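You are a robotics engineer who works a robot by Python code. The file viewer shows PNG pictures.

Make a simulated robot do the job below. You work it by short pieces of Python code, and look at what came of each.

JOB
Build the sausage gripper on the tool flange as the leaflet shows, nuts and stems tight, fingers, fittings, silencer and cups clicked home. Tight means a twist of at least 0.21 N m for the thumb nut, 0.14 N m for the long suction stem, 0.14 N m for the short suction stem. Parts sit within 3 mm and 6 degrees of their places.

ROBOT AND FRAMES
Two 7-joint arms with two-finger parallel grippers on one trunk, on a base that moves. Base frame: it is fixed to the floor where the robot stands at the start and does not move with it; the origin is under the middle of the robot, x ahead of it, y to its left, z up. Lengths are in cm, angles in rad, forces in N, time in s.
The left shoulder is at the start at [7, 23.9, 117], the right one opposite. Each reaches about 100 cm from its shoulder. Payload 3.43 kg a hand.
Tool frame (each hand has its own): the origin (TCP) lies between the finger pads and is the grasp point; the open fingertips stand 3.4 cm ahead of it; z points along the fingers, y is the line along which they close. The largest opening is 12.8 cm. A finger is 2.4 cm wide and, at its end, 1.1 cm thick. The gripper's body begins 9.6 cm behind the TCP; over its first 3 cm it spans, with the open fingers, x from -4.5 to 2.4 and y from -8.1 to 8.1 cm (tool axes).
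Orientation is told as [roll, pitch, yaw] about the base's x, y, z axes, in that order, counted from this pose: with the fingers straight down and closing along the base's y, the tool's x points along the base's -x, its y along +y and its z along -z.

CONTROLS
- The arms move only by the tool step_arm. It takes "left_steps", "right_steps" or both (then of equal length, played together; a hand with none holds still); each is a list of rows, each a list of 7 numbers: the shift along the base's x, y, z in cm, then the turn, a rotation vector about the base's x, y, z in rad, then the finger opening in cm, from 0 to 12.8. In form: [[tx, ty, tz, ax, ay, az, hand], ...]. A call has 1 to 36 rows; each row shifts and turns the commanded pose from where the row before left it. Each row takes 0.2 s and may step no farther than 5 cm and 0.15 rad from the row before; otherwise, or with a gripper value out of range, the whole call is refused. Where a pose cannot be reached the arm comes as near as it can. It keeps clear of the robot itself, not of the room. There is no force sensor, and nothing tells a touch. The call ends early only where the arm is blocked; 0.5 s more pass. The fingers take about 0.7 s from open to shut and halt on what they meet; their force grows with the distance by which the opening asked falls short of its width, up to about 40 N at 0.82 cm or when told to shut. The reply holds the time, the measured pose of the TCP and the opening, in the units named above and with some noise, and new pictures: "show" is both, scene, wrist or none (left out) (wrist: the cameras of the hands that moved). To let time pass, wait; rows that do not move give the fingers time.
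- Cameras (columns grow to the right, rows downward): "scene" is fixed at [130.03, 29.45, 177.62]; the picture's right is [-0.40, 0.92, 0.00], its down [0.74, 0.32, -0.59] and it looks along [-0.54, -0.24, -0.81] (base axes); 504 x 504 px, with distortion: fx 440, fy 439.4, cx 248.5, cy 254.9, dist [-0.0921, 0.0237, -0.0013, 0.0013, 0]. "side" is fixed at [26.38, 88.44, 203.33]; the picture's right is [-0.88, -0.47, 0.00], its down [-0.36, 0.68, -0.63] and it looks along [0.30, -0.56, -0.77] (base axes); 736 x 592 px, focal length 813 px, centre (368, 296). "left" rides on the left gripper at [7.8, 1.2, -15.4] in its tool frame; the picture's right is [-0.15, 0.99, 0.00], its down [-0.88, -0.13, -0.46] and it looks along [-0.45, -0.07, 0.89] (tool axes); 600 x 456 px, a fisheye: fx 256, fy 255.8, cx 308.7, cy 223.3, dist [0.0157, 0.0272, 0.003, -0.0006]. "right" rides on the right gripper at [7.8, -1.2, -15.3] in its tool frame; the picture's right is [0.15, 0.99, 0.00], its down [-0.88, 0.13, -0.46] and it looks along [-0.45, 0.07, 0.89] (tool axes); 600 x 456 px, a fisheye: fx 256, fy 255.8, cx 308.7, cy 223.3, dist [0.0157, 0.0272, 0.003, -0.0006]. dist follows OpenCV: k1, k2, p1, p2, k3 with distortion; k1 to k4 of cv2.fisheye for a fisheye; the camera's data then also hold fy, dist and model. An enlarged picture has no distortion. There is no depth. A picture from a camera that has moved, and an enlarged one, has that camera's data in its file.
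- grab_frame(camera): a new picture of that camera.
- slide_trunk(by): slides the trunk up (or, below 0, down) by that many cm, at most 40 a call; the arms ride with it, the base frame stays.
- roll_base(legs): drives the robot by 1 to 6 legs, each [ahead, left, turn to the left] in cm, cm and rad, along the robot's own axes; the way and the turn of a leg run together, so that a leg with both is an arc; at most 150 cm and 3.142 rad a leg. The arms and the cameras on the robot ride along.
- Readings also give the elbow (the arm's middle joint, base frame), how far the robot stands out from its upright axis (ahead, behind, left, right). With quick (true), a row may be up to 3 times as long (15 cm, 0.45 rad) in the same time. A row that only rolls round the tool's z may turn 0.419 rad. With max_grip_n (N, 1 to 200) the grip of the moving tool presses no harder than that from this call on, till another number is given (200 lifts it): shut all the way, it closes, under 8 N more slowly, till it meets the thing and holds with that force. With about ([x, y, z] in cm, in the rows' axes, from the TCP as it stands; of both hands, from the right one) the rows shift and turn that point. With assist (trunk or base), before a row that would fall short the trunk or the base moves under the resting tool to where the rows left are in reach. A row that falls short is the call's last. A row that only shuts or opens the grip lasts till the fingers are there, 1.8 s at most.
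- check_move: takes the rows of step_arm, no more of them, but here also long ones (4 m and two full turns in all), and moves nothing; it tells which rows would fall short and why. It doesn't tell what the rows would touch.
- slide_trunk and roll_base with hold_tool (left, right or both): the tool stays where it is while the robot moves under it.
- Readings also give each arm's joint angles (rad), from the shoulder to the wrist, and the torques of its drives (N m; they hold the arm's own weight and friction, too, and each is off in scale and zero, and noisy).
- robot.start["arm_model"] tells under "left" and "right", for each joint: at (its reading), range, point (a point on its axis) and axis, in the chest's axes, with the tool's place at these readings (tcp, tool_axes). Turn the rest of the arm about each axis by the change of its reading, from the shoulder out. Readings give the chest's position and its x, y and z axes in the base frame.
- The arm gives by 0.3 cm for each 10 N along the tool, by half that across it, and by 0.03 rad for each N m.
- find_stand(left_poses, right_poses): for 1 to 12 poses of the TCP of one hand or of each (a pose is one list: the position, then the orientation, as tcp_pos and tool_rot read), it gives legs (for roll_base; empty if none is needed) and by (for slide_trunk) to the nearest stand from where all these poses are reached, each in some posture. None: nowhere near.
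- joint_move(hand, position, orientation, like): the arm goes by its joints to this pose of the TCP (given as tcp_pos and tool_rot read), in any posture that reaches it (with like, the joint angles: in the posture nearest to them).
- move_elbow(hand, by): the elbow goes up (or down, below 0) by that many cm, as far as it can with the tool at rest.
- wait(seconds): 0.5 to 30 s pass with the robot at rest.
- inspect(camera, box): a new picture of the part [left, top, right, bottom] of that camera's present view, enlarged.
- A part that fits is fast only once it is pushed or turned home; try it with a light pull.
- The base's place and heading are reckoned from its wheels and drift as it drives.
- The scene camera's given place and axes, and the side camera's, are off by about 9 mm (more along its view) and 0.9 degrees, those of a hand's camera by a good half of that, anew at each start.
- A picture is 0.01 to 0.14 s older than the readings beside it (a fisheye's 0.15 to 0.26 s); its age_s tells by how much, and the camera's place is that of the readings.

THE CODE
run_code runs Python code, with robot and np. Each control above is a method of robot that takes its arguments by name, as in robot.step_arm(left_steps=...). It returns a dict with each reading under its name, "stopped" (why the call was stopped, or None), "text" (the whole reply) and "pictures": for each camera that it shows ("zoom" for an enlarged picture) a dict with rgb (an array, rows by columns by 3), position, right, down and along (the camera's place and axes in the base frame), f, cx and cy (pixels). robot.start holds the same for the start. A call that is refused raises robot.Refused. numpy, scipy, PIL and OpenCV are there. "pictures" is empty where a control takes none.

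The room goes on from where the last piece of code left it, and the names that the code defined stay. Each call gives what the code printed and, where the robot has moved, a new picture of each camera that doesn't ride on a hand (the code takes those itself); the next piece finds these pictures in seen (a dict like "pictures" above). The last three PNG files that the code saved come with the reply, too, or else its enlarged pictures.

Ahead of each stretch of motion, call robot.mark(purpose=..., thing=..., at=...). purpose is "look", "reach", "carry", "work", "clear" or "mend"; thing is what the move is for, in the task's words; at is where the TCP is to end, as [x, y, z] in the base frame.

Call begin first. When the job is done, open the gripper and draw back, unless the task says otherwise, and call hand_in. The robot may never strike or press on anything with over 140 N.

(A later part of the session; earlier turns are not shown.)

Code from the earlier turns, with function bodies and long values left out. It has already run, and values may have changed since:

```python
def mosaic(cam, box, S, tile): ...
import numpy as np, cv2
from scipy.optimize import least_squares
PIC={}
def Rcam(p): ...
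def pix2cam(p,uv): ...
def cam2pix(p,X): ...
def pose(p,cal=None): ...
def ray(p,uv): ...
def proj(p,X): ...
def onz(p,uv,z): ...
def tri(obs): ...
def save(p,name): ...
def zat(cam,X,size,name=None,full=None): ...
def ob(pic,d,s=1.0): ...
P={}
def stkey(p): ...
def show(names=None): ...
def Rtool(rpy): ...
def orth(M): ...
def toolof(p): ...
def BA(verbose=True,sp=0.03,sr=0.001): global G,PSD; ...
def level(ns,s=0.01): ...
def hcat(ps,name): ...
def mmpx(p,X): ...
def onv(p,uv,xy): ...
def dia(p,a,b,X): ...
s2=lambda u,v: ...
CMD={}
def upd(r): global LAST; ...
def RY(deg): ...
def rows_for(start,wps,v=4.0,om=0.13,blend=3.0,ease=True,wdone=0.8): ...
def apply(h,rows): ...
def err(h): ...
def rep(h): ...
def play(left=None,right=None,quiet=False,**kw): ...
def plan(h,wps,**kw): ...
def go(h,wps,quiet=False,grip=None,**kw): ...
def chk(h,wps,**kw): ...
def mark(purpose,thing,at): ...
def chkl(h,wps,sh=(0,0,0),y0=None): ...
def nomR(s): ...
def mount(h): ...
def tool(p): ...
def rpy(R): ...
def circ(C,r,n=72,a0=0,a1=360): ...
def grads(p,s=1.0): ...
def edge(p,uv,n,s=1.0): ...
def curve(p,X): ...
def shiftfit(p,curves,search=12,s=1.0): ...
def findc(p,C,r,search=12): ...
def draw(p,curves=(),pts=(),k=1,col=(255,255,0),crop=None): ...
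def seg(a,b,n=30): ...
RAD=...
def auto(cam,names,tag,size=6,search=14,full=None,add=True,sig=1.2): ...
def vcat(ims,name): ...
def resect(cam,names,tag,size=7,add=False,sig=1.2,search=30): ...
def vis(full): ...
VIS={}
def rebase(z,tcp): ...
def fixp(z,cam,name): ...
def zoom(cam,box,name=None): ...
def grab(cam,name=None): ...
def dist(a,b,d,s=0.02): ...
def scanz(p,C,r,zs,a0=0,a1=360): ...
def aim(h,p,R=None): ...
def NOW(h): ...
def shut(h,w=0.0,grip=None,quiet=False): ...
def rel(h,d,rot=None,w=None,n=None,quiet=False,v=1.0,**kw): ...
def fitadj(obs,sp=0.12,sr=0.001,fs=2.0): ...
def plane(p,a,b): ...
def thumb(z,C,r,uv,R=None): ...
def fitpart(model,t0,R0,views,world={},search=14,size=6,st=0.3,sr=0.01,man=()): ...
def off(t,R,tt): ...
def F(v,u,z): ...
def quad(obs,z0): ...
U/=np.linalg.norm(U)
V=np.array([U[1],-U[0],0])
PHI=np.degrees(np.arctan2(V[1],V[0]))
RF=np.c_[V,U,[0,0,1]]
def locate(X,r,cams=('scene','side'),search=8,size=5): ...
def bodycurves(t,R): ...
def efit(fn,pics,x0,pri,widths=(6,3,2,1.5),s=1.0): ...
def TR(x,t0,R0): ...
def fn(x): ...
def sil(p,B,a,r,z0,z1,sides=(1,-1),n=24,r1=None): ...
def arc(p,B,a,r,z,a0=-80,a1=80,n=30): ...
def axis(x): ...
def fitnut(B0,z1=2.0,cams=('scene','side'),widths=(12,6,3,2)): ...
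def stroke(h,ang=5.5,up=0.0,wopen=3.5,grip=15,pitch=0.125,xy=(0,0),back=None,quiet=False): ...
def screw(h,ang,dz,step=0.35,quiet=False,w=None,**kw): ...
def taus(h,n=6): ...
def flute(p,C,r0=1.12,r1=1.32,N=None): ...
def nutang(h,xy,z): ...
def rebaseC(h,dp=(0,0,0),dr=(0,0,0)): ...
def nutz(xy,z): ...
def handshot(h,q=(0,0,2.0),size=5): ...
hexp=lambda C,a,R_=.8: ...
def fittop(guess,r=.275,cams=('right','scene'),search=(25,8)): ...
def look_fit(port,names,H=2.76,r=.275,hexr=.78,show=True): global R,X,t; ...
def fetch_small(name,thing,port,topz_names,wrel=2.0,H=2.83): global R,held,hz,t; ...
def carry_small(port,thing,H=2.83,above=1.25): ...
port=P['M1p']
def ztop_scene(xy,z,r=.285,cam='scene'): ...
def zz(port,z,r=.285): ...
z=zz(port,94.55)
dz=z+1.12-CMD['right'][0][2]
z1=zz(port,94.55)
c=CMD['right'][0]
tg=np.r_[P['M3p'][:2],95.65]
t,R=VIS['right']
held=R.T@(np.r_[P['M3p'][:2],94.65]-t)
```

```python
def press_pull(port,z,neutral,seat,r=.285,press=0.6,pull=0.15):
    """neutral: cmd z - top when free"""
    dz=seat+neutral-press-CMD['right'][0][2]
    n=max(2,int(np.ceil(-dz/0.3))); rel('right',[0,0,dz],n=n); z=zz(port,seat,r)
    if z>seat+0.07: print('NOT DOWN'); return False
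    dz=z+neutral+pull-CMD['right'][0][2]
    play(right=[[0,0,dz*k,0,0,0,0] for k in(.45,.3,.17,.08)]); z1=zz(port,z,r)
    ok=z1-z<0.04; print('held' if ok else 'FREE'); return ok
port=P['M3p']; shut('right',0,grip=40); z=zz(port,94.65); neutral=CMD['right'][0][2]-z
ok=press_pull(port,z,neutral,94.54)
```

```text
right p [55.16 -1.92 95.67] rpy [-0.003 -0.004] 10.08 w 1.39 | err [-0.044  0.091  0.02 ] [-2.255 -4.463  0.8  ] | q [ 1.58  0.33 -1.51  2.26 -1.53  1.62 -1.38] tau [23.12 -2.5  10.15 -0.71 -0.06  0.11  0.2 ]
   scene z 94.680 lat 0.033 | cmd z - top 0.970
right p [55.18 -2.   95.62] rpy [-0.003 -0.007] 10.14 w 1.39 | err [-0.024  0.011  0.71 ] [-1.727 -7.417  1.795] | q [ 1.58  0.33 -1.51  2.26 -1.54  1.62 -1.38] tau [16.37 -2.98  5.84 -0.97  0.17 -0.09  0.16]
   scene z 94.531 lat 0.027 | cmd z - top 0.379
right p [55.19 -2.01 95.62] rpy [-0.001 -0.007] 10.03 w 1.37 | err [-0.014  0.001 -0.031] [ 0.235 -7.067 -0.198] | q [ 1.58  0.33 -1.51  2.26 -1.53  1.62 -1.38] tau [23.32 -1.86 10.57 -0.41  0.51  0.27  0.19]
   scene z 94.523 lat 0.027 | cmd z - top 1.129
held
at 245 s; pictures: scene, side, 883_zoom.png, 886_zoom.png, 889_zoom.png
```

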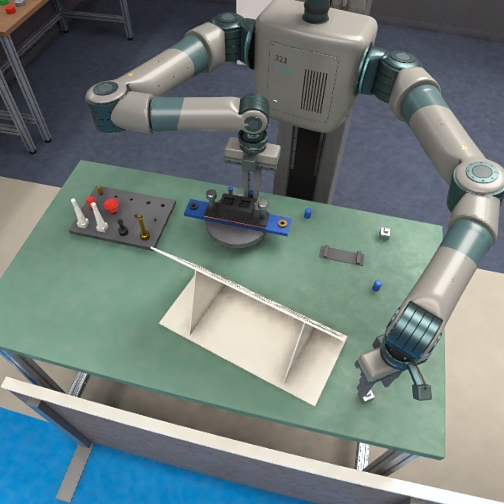

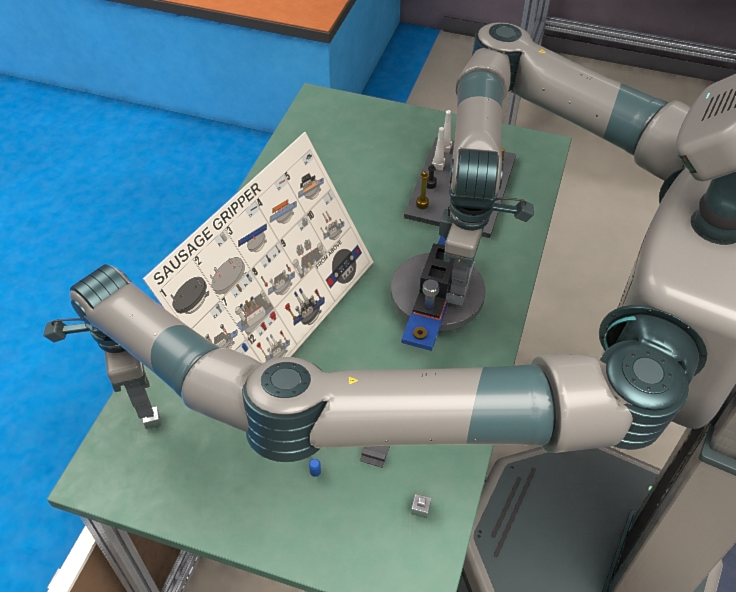

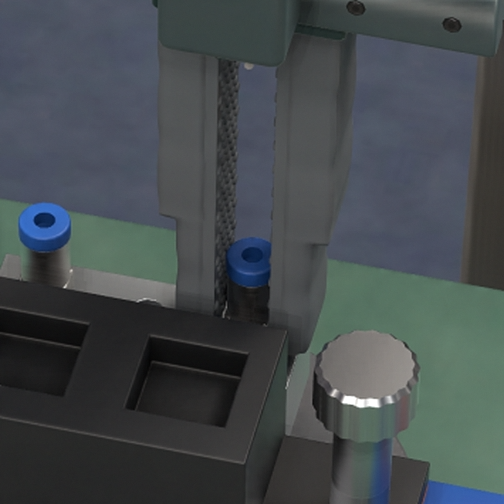

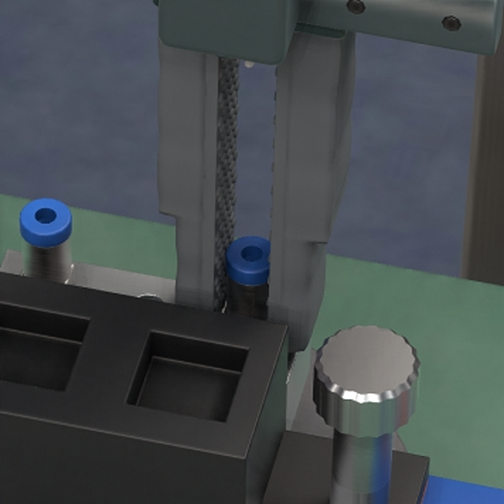

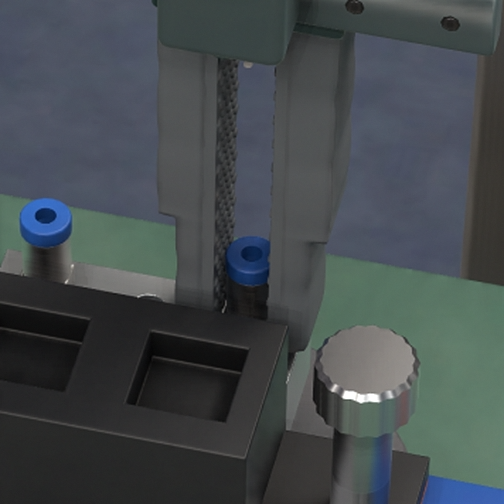

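```python
rel('right',[0,0,-0.27],n=1,quiet=True)
RAD['sil']=.45
fetch_small('sil','silencer',P['M2p'],'T1 T2')
P['F3']=np.r_[P['M3p'][:2],94.53]
print('fittings',ztop_scene(P['M3p'],94.55),ztop_scene(P['M1p'],94.55))
hcat([zat('right',P['sil']-[0,0,1],5,'r'),zat('side',P['M2p']+[0,0,1.5],7),zat('scene',P['sil']-[0,0,1],5,'s')],'a.png')
```

```text
right p [ 64.56 -47.62  87.29] rpy [-0.001  0.003] 10.31 w 2.58 | err [-0.013 -0.181  0.04 ] [-1.514  2.776  4.807] | q [ 1.32  1.32 -1.45  1.96 -1.68  1.48 -2.68] tau [15.31  2.18 11.39  0.26  0.1   0.29  0.28]
Rx adj [ 0.    -0.048  0.016  0.07  -0.042 -0.057] res {'T1': 6.0, 'T2': 0.2}
 vision tcp [ 64.526 -47.632  87.254] rpy [-1.437  3.366] 10.3 | -cmd [-0.047 -0.193  0.004] [-2.009  3.059  4.554] | -read [-0.034 -0.012 -0.036] | -cam [-0.034 -0.012 -0.036]
top in tool [-0.084  0.183  0.967]
fittings [94.522  0.034] [94.549  0.021]
at 251 s; pictures: scene, side, b.png, a.png
```

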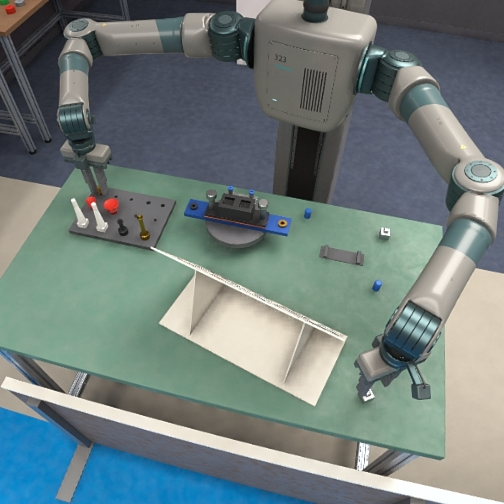

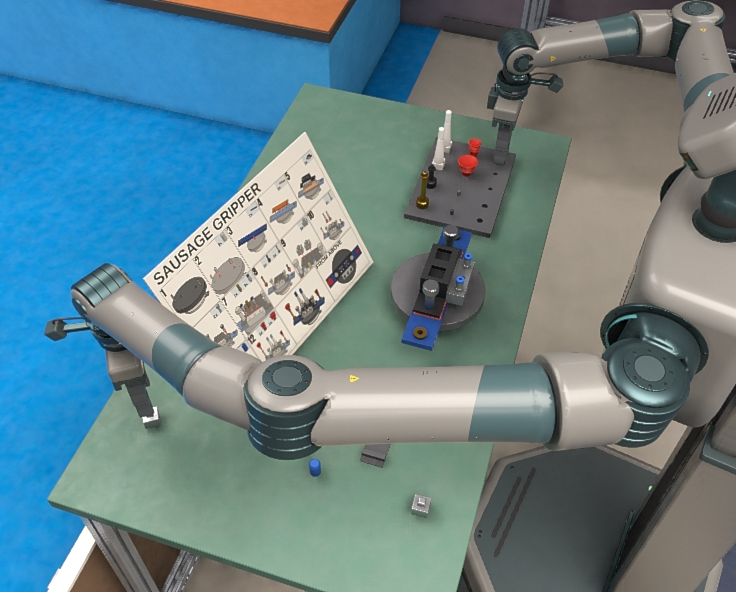

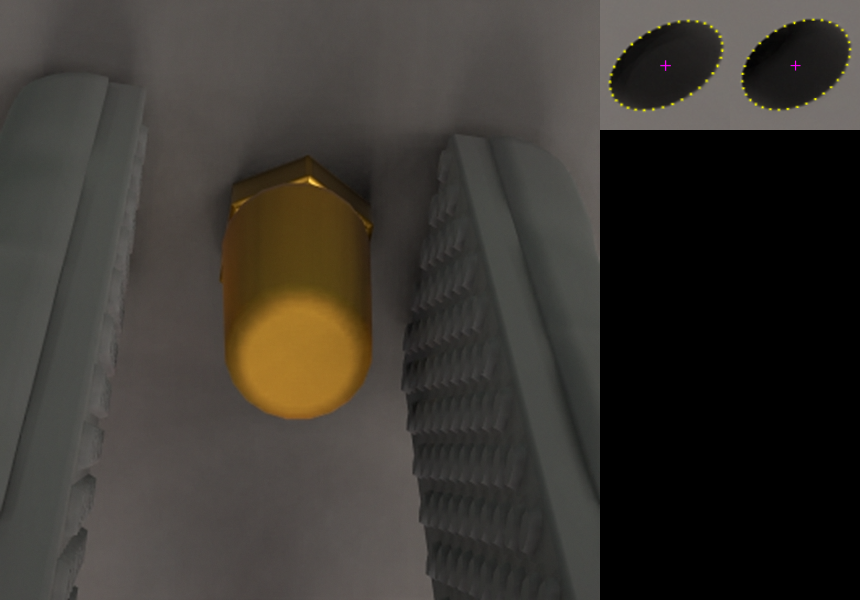

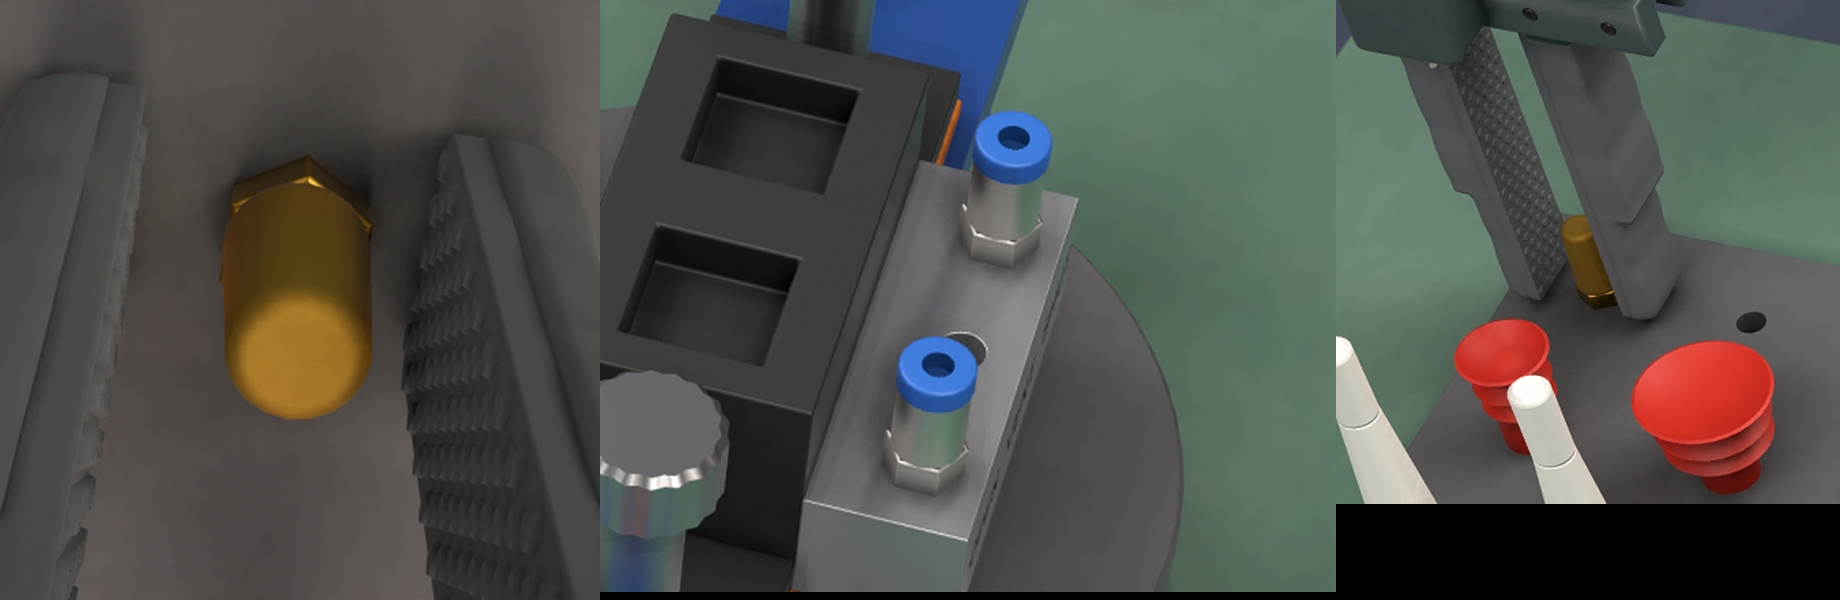

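```python
rel('right',0.13*U+[0,0,-0.1],w=2.0,quiet=True); shut('right',0,grip=35)
held=np.array([-0.08,0,0.87]); port=P['M2p']
carry_small(port,'silencer',H=2.93,above=1.3)
resect('right','F1 F3 Y K','Rx'); t,R=VIS['right']
hcat([zat('right',t+R@held-[0,0,1],6,'r'),cv2.resize(zat('scene',t+R@held-[0,0,1],5,'s')['rgb'][152:352,152:352],None,fx=3,fy=3,interpolation=cv2.INTER_CUBIC)],'a.png')
```

```text
right p [ 64.53 -47.25  87.  ] rpy [ 0.002 -0.004] 10.37 w 1.34 | err [-0.02   0.061 -0.15 ] [ 2.677 -3.582  5.81 ] | q [ 1.32  1.32 -1.45  1.96 -1.68  1.48 -2.68] tau [14.57  2.13 11.28  0.11  0.25  0.27  0.04]
right p [55.65 -4.85 96.85] rpy [-0.004 -0.002] 10.2 w 1.34 | err [ 0.037 -0.029  0.069] [-3.586 -2.672  2.802] | q [ 1.6   0.4  -1.48  2.29 -1.48  1.64 -1.43] tau [22.61 -1.36 10.53 -0.58  0.18  0.22  0.11]
Rx adj [ 0.058  0.017 -0.032  0.21   0.15   0.362] res {'F1': 0.8, 'F3': 0.5, 'Y': 5.6, 'K': 1.1}
 vision tcp [55.628 -4.793 96.884] rpy [-1.719 -0.095] 10.15 | -cmd [0.015 0.027 0.104] [-1.675 -0.395  1.872] | -read [-0.022  0.057  0.034] | -cam [-0.022  0.057  0.034]
at 257 s; pictures: scene, side, a.png
```

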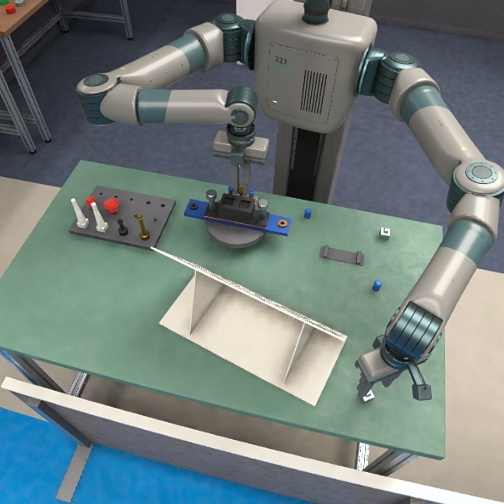

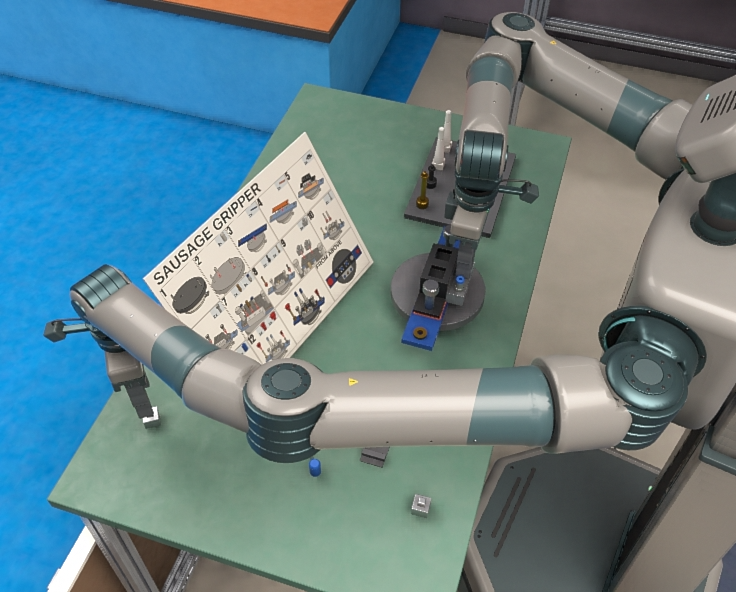

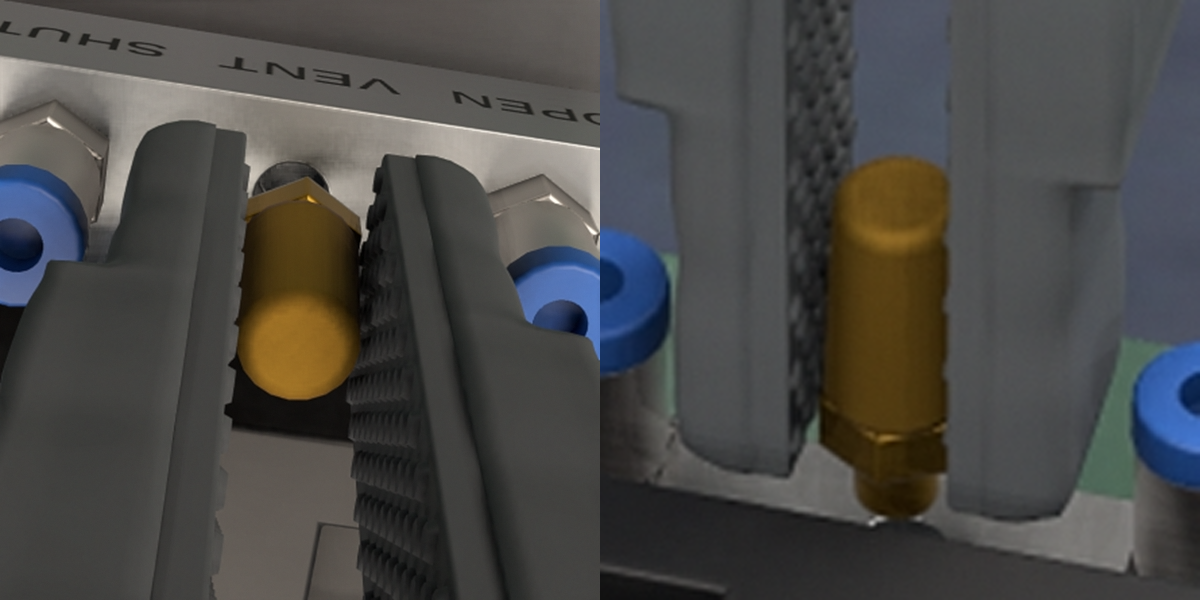

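```python
sc=lambda u,v:((u-600)/3+151.67,v/3+151.67)
def fsil(x):
    B=x[:3];vx=-R[:,0]
    return np.r_[proj(PIC['r'],B-.75*vx)[0]-(307,177),2.5*(proj(PIC['s'],B+.75*vx)[0]-sc(877,477)),.4*(proj(PIC['r'],B+[0,0,x[3]])[0]-(298,346)),proj(PIC['s'],B+[0,0,x[3]])[0]-sc(896,193)]
s=least_squares(fsil,np.r_[port+[0,0,1.3],2.95]); B=s.x[:3]; print(s.x,s.fun,'off',RF.T@(B-port),'in tool',R.T@(B-t),'cmd z - shoulder',CMD['right'][0][2]-B[2])
def silz(xy,z):
    """shoulder height from the scene camera by the dome's outline"""
    p=zat('scene',np.r_[xy[:2],z+2],3); e3=np.array([0,0,1.])
    f=lambda x:[[arc(p,x,e3,.56,2.83,110,250,30)]+sil(p,x,e3,.65,0.8,2.7,sides=(1,),r1=.58)+sil(p,x,e3,.65,0.8,2.7,sides=(-1,),r1=.58)[:0]]
    x=efit(f,[p],np.r_[xy[:2],z],[.005,.005,.3],(8,4,2)); save(draw(p,f(x)[0],k=3)[500:1100,450:1050],'a.png'); return x[2]
print(silz(B,B[2]))
```

```text
[55.636 -4.858 93.398  2.877] [-2.963  0.075  3.388  0.005 -2.143  0.478  1.47   0.311] off [-0.073  0.022  1.718] in tool [ 0.004 -0.059  3.486] cmd z - shoulder 3.38243444459755
efit med 0.8 used 44 / 54
93.37085533420972
at 257 s; pictures: a.png
```

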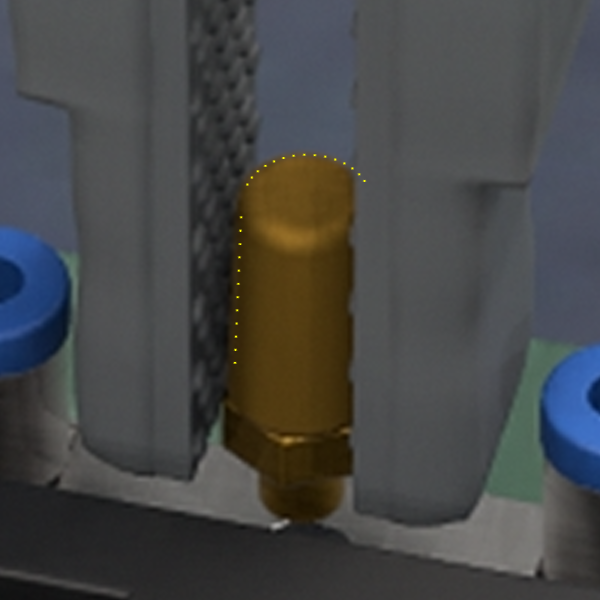

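```python
mark('work','silencer',np.r_[port[:2],95.2]); s=0.05*V-0.04*U; neutral=CMD['right'][0][2]-93.37
play(right=[[s[0],s[1],-0.35,0,0,0,0],[0,0,-0.35,0,0,0,0],[0,0,-0.3,0,0,0,0],[0,0,-0.3,0,0,0,0],[0,0,-0.25,0,0,0,0]])
z=silz(port,91.85); print('shoulder',z-port[2],'compression',neutral-(CMD['right'][0][2]-z))
resect('right','F1 F3 Y K','Rx'); save(zat('right',port+[0,0,1],6),'b.png')
```

```text
right p [55.64 -4.84 95.38] rpy [0.001 0.   ] 10.26 w 1.34 | err [-0.029  0.011  0.149] [0.984 0.176 3.806] | q [ 1.57  0.41 -1.5   2.3  -1.52  1.63 -1.43] tau [20.44 -1.39  8.29 -1.51  0.06  0.57  0.21]
efit med 0.21 used 52 / 54
shoulder 0.22992964967548346 compression 0.09067690401219863
Rx adj [-0.067  0.064 -0.055  0.123  0.045  0.3  ] res {'F1': 1.3, 'F3': 0.7, 'Y': 5.3, 'K': 1.7}
 vision tcp [55.69  -4.893 95.457] rpy [-0.18  1.13] 10.2 | -cmd [ 0.02  -0.041  0.227] [-0.375  1.081  2.827] | -read [ 0.05  -0.053  0.077] | -cam [ 0.05  -0.053  0.077]
at 259 s; pictures: scene, side, a.png, b.png
```

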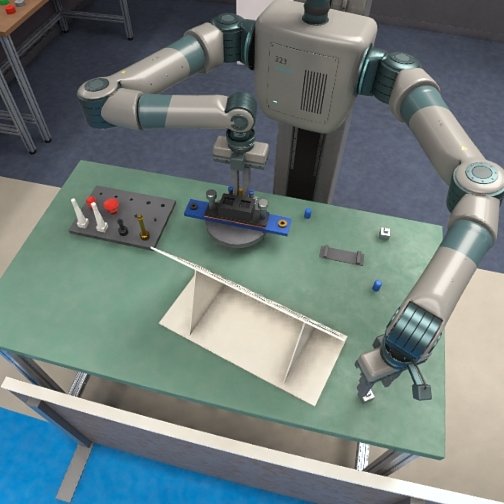

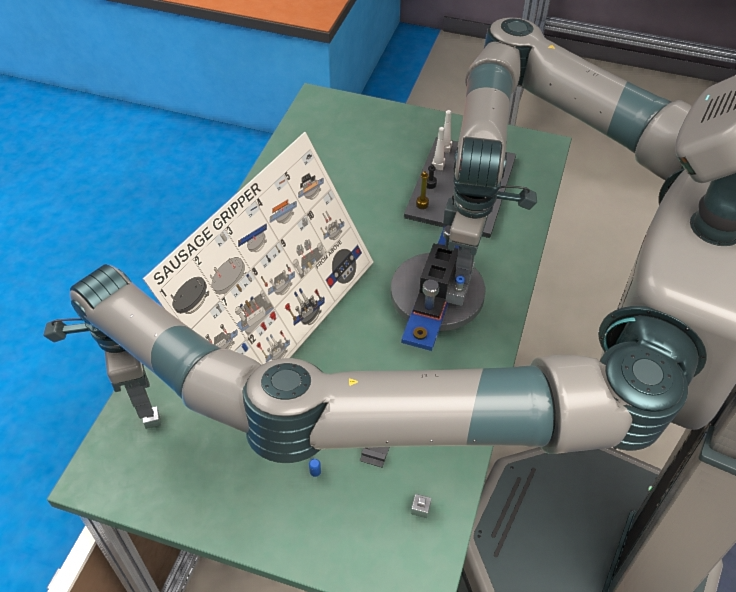

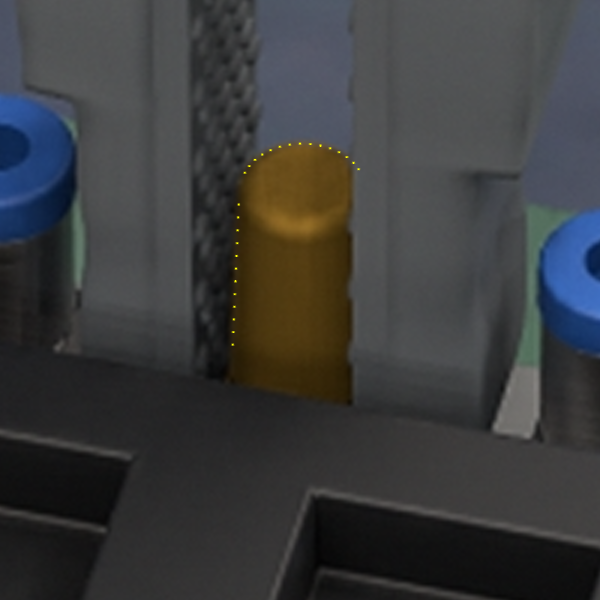

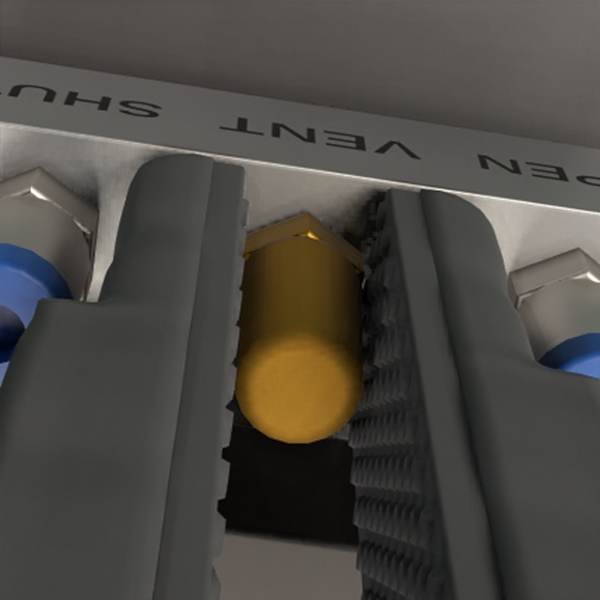

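```python
z0=z; rel('right',[0,0,-0.62],n=3); z=silz(port,z0-0.12); print('drop',z0-z,'compression',neutral-(CMD['right'][0][2]-z))
if z0-z>0.09:
    dz=z+neutral+0.15-CMD['right'][0][2]
    play(right=[[0,0,dz*k,0,0,0,0] for k in(.45,.3,.17,.08)]); z1=silz(port,z); print('rise under pull',z1-z)
```

```text
right p [55.5  -4.93 95.32] rpy [-0.002 -0.001] 10.2 w 1.31 | err [-0.169 -0.079  0.709] [-1.793 -1.336  2.805] | q [ 1.57  0.41 -1.5   2.29 -1.53  1.63 -1.43] tau [15.17 -1.4   4.55 -1.32 -0.58  0.24  0.19]
efit med 0.4 used 53 / 54
drop 0.11051797019169385 compression 0.6001589338204951
right p [55.51 -4.93 95.32] rpy [0. 0.] 10.2 w 1.31 | err [-0.159 -0.079 -0.041] [-0.     0.     2.806] | q [ 1.57  0.41 -1.5   2.3  -1.52  1.63 -1.43] tau [22.61 -0.25 10.32 -1.   -0.3   0.63  0.15]
efit med 0.38 used 53 / 54
rise under pull -0.001205097940783162
at 261 s; pictures: scene, side, a.png
```

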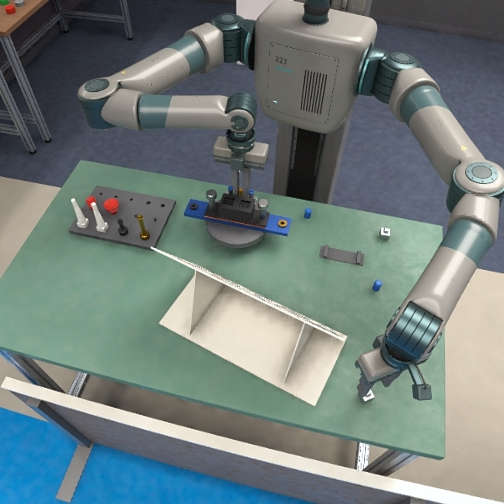

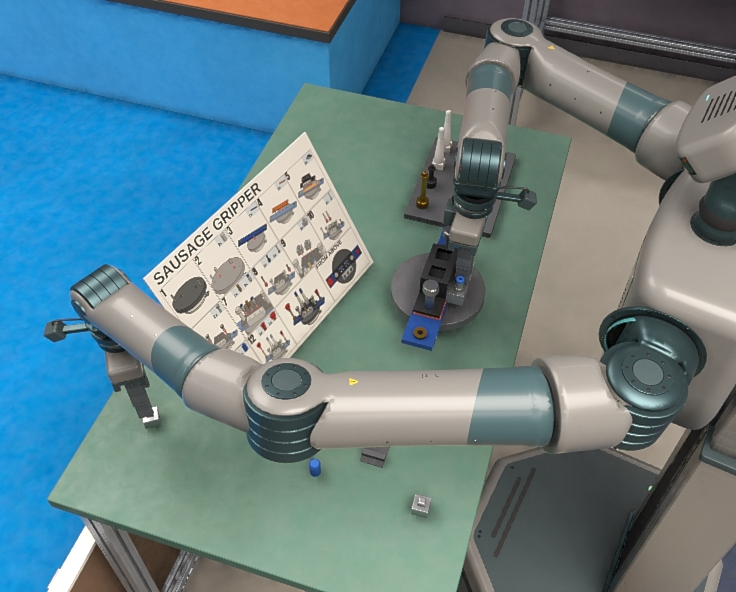

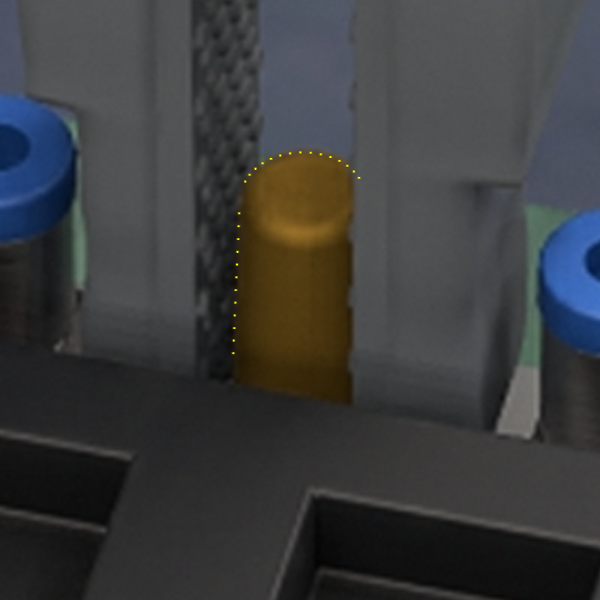

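```python
show('stL stS')
def fitrev(pics,B0,parts,pri=(.3,.3,.2,.003,.003),widths=(10,5,3,2),a0=(0,0)):
    """parts: ('s',r,z0,z1) silhouettes, ('a',r,z,a0,a1) arcs"""
    def fn(x):
        out=[]
        for p in pics:
            cs=[]
            for q in (parts[p['cam']] if isinstance(parts,dict) else parts):
                cs+=sil(p,x[:3],axis(x),q[1],q[2],q[3],r1=q[4] if len(q)>4 else None) if q[0]=='s' else [arc(p,x[:3],axis(x),q[1],q[2],q[3],q[4])]
            out.append(cs)
        return out
    x=efit(fn,pics,np.r_[B0,a0],pri,widths); hcat([draw(p,c) for p,c in zip(pics,fn(x))],'a.png'); return x
LONG=[('s',.5,2.2,7.6),('a',1.33,0,-75,75),('a',.8,8.5,-180,180)]
B=np.r_[P['stL'][:2],83.39]
x=fitrev([zat('scene',B+[0,0,4.5],9),zat('side',B+[0,0,4.5],9)],B,LONG,pri=(.3,.3,.05,.002,.002));print(x); BL=x[:3]
rel('right',[0,0,-0.22],n=1,quiet=True)
c=CMD['right'][0]; mark('clear','silencer',c+[0,0,5]); shut('right',1.7,quiet=True)
tg=np.r_[BL[:2],87.2]; mark('reach','long suction stem',tg)
go('right',[(c+[0,0,3.6],None,1.7),(np.r_[c[:2],101.5],None,2.0),(np.r_[tg[:2],101],None,4.2),(tg,PHI,4.0)],blend=1.5,v=3.5)
a=resect('right','T1 T2 K','Rx'); t,R=VIS['right']; print('base in tool',R.T@(BL-t))
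print('silencer',silz(P['M2p'],91.8),'fittings',ztop_scene(P['M3p'],94.55),ztop_scene(P['M1p'],94.55))
hcat([draw(zat('right',BL+[0,0,3],9),[circ(BL,1.33),circ(BL+[0,0,8.5],.8)]),zat('side',P['M2p']+[0,0,1.5],7)],'b.png')
fitrev([zat('scene',B+[0,0,4.5],9)],BL,LONG,pri=(.01,.01,.05,.002,.002));
```

```text
stL [ 73.387 -26.076  92.596] [0.093 0.117 0.17 ]
stS [ 74.565 -32.402  89.136] [0.073 0.11  0.149]
efit med 0.88 used 191 / 216
[ 73.467 -26.12   83.458   0.      0.002]
right p [ 73.59 -26.28  87.33] rpy [0.001 0.002] 10.31 w 3.99 | err [ 0.123 -0.16   0.13 ] [0.631 2.145 4.805] | q [ 1.4   0.83 -1.5   1.86 -1.7   1.55 -2.3 ] tau [23.08  0.   11.73  0.51  0.01  0.34  0.17]
Rx adj [ 0.011 -0.088  0.023  0.116 -0.051  0.069] res {'T1': 3.5, 'T2': 0.7, 'K': 0.2}
 vision tcp [ 73.521 -26.293  87.269] rpy [0.628 0.926] 10.29 | -cmd [ 0.054 -0.173  0.069] [0.454 1.022 4.463] | -read [-0.069 -0.013 -0.061] | -cam [-0.069 -0.013 -0.061]
base in tool [0.019 0.177 3.811]
efit med 0.3 used 54 / 54
silencer 91.81256028454995 fittings [94.514  0.069] [94.684  0.017]
efit med 0.93 used 97 / 108
at 266 s; pictures: scene, side, b.png, a.png
```

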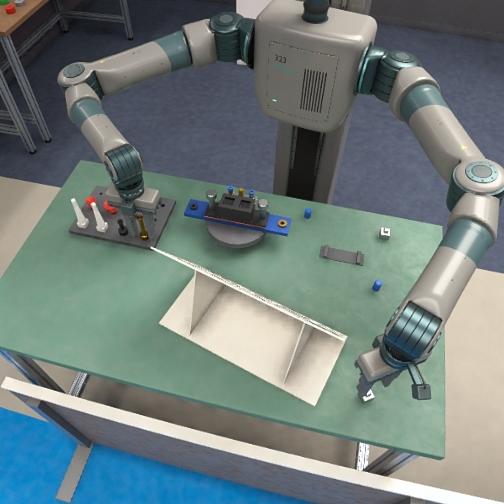

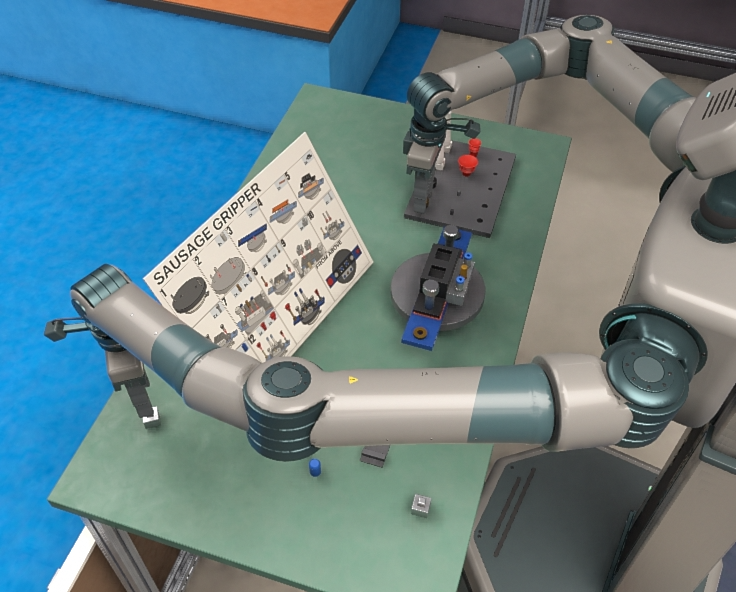

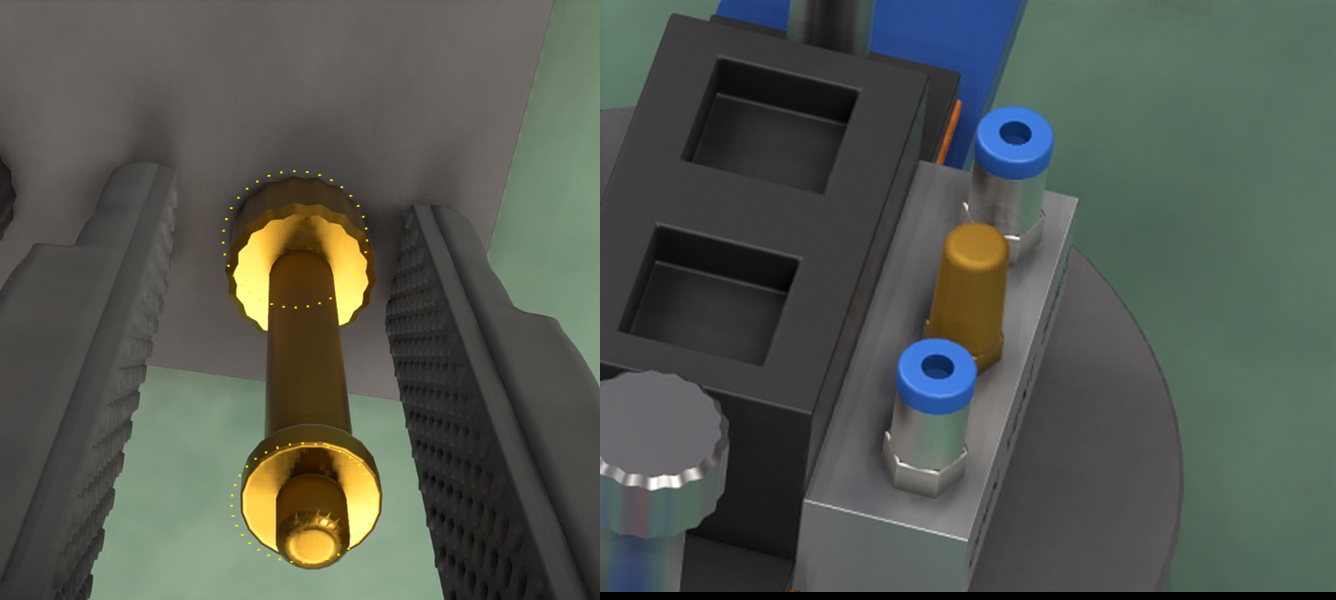

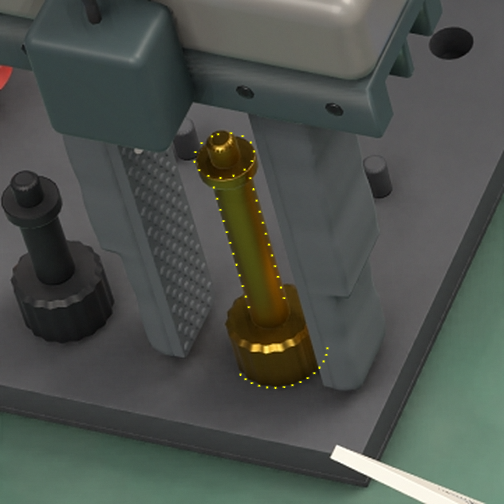

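```python
c=CMD['right'][0]; port=P['M1p']; tg=np.r_[port[:2],98.55]; mark('mend','right fitting',tg)
go('right',[(np.r_[c[:2],97],None,4.0),(np.r_[c[:2],101.5],None,3.5),(np.r_[tg[:2],101.5],None,0.15),(tg,None,0.1)],blend=1.5,v=3.5)
P['F3']=np.r_[P['M3p'][:2],94.53]
a=resect('right','F3 Y K T1','Rx'); t,R=VIS['right']; print('top in tool',R.T@(np.r_[port[:2],94.68]-t))
hcat([zat('right',port+[0,0,3],7),zat('scene',port+[0,0,3],6),zat('side',port+[0,0,3],6)],'a.png')
```

```text
right p [56.29 -7.88 98.61] rpy [0. 0.] 10.26 w 0.0 | err [ 0.071 -0.158  0.06 ] [-0.     0.     3.806] | q [ 1.62  0.48 -1.44  2.31 -1.44  1.66 -1.49] tau [21.74 -1.12 10.12 -1.34 -0.01  0.23  0.16]
Rx adj [0.073 0.031 0.028 0.002 0.21  0.048] res {'F3': 1.1, 'Y': 5.8, 'K': 0.6, 'T1': 0.3}
 vision tcp [56.304 -7.795 98.599] rpy [-0.937  2.826] 10.14 | -cmd [ 0.084 -0.073  0.049] [-1.418  2.618  1.834] | -read [ 0.014  0.085 -0.011] | -cam [ 0.014  0.085 -0.011]
top in tool [0.059 0.091 3.92 ]
at 270 s; pictures: scene, side, a.png
```

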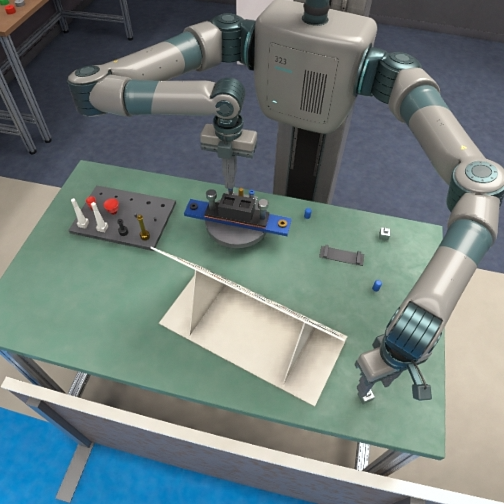

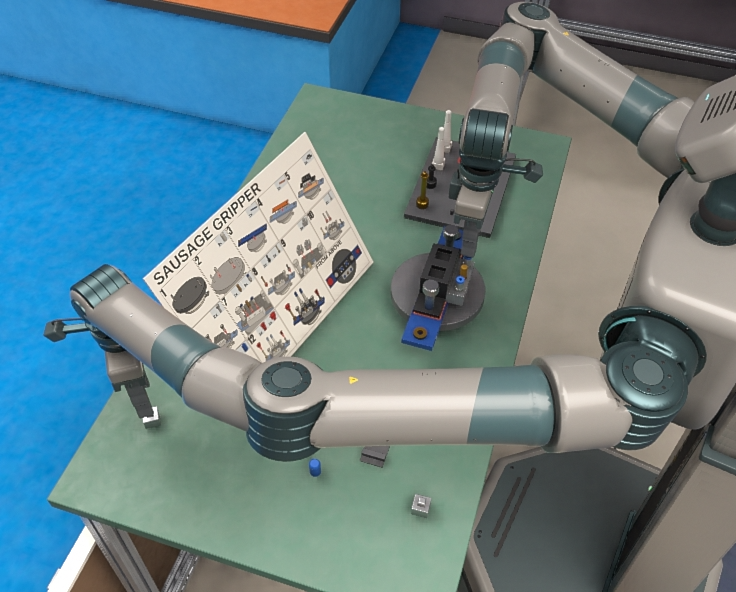

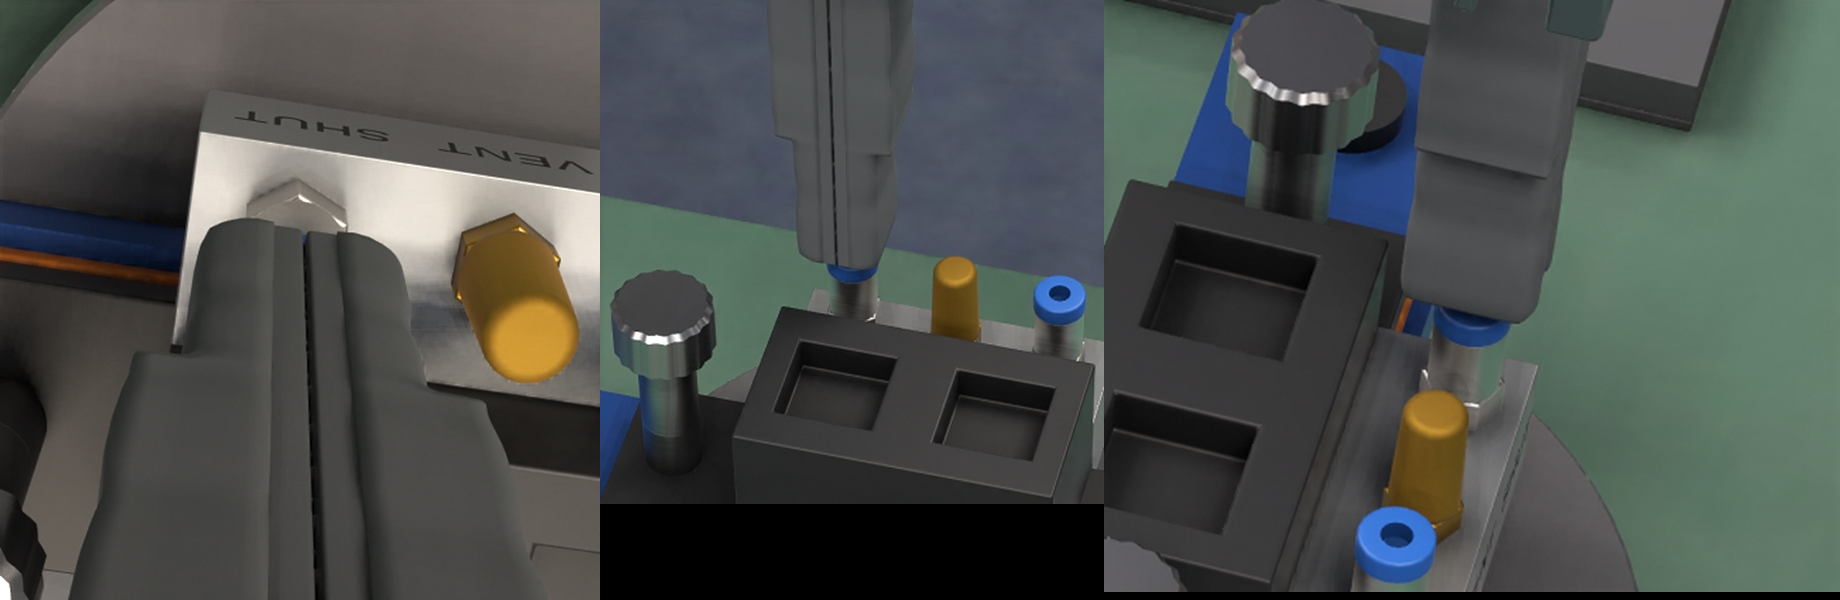

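```python
def hexfit(port,z0,cams=('right',),R_=.78,front=True):
    pass
b0=zat('side',port+[0,0,1.5],2); h0=zat('scene',port+[0,0,1.5],2)
rel('right',[-0.03,0.05,-1.2],n=4)
b1=zat('side',port+[0,0,1.5],2); h1=zat('scene',port+[0,0,1.5],2)
def shiftof(a,b,X,hw=22):
    uv=np.round(proj(a,X)[0]).astype(int); T=a['rgb'][uv[1]-hw:uv[1]+hw,uv[0]-hw:uv[0]+hw]; S=b['rgb'][uv[1]-hw-14:uv[1]+hw+14,uv[0]-hw-14:uv[0]+hw+14]
    k=4;T=cv2.resize(T,None,fx=k,fy=k,interpolation=cv2.INTER_CUBIC);S=cv2.resize(S,None,fx=k,fy=k,interpolation=cv2.INTER_CUBIC)
    m=cv2.matchTemplate(S,T,cv2.TM_CCOEFF_NORMED);_,v,_,l=cv2.minMaxLoc(m); d=np.array(l)/k-14
    dzpx=(proj(a,X+[0,0,1])-proj(a,X))[0]; return 'dz %.3f lateral %.3f score %.2f'%(d@dzpx/(dzpx@dzpx),np.cross(dzpx/np.linalg.norm(dzpx),d)*mmpx(a,X)/10,v)
print(shiftof(b0,b1,port+[0,0,0.5]-0.5*V+0.3*U,18))
hcat([b0['rgb'][100:500,200:540],b1['rgb'][100:500,200:540]],'a.png')
```

```text
right p [56.12 -7.69 98.  ] rpy [-0.001 -0.001] 10.26 w 0.0 | err [-0.069 -0.018  0.65 ] [-0.808 -1.161  3.805] | q [ 1.62  0.48 -1.46  2.31 -1.46  1.64 -1.48] tau [17.32 -1.19  5.84 -1.27 -0.12 -0.05  0.11]
dz -0.131 lateral 0.009 score 0.88
at 271 s; pictures: scene, side, a.png
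```

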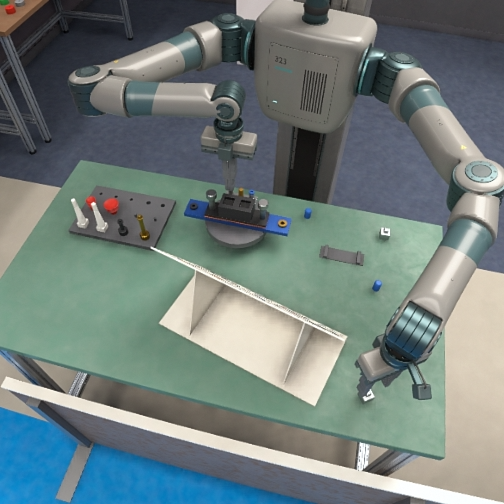

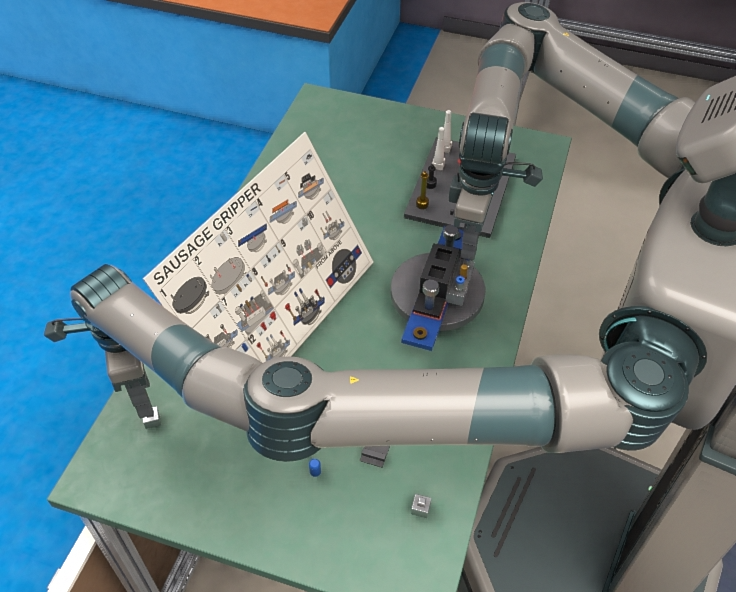

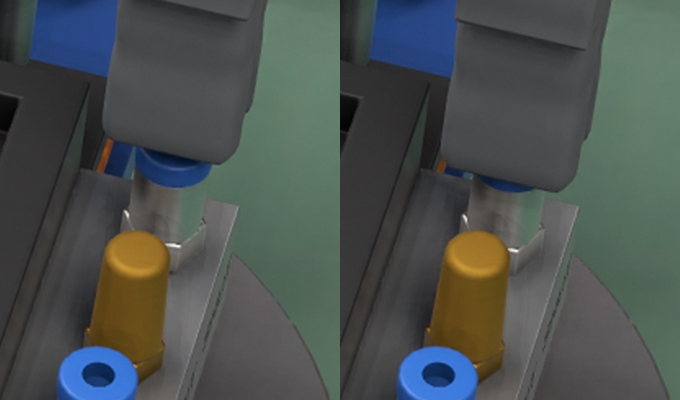

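```python
c=CMD['right'][0]; port=P['M3p']; tg=np.r_[port[:2],98.5]; mark('mend','left fitting',tg)
rows=plan('right',[(np.r_[c[:2],100],None,0),(np.r_[tg[:2],100],None,0),(tg,None,0)],v=2.2,blend=0.8); rows[:,6]=1.9; rows[:2,6]=0.1
play(right=rows)
a=resect('right','F1 Y K T1','Rx'); t,R=VIS['right']
held=R.T@(np.r_[port[:2],94.53]-t); X,Z,uv=fittop(np.r_[port[:2],94.53],.285); print(RF.T@(X-port))
print('fittings',ztop_scene(P['M3p'],94.55),ztop_scene(P['M1p'],94.55))
hcat([draw(zat('right',port+[0,0,2],7),[hexp(port,PHI,.78),circ(port+[0,0,2.85],.285),hexp(P['M2p'],PHI,.75)]),zat('scene',port+[0,0,3],6)],'a.png')
```

```text
right p [55.29 -2.02 98.57] rpy [-0.001  0.002] 10.26 w 1.9 | err [ 0.086 -0.009  0.07 ] [-1.337  1.793  3.807] | q [ 1.63  0.33 -1.45  2.25 -1.44  1.64 -1.39] tau [22.25 -1.76  9.96 -1.3  -0.05  0.18  0.24]
Rx adj [-0.102 -0.046 -0.199  0.391 -0.532  0.441] res {'F1': 3.0, 'Y': 0.1, 'K': 0.5, 'T1': 1.2}
 vision tcp [55.196 -2.168 98.725] rpy [-3.158  4.84 ] 10.24 | -cmd [-0.008 -0.156  0.225] [-3.961  4.208  3.622] | -read [-0.094 -0.148  0.155] | -cam [-0.094 -0.148  0.155]
top [55.169 -1.963 94.499] miss [0.01 0.01] in tool [-0.031  0.22   4.225]
[-0.026  0.054  2.823]
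fittings [94.514  0.069] [94.549  0.021]
at 273 s; pictures: scene, side, a.png
```

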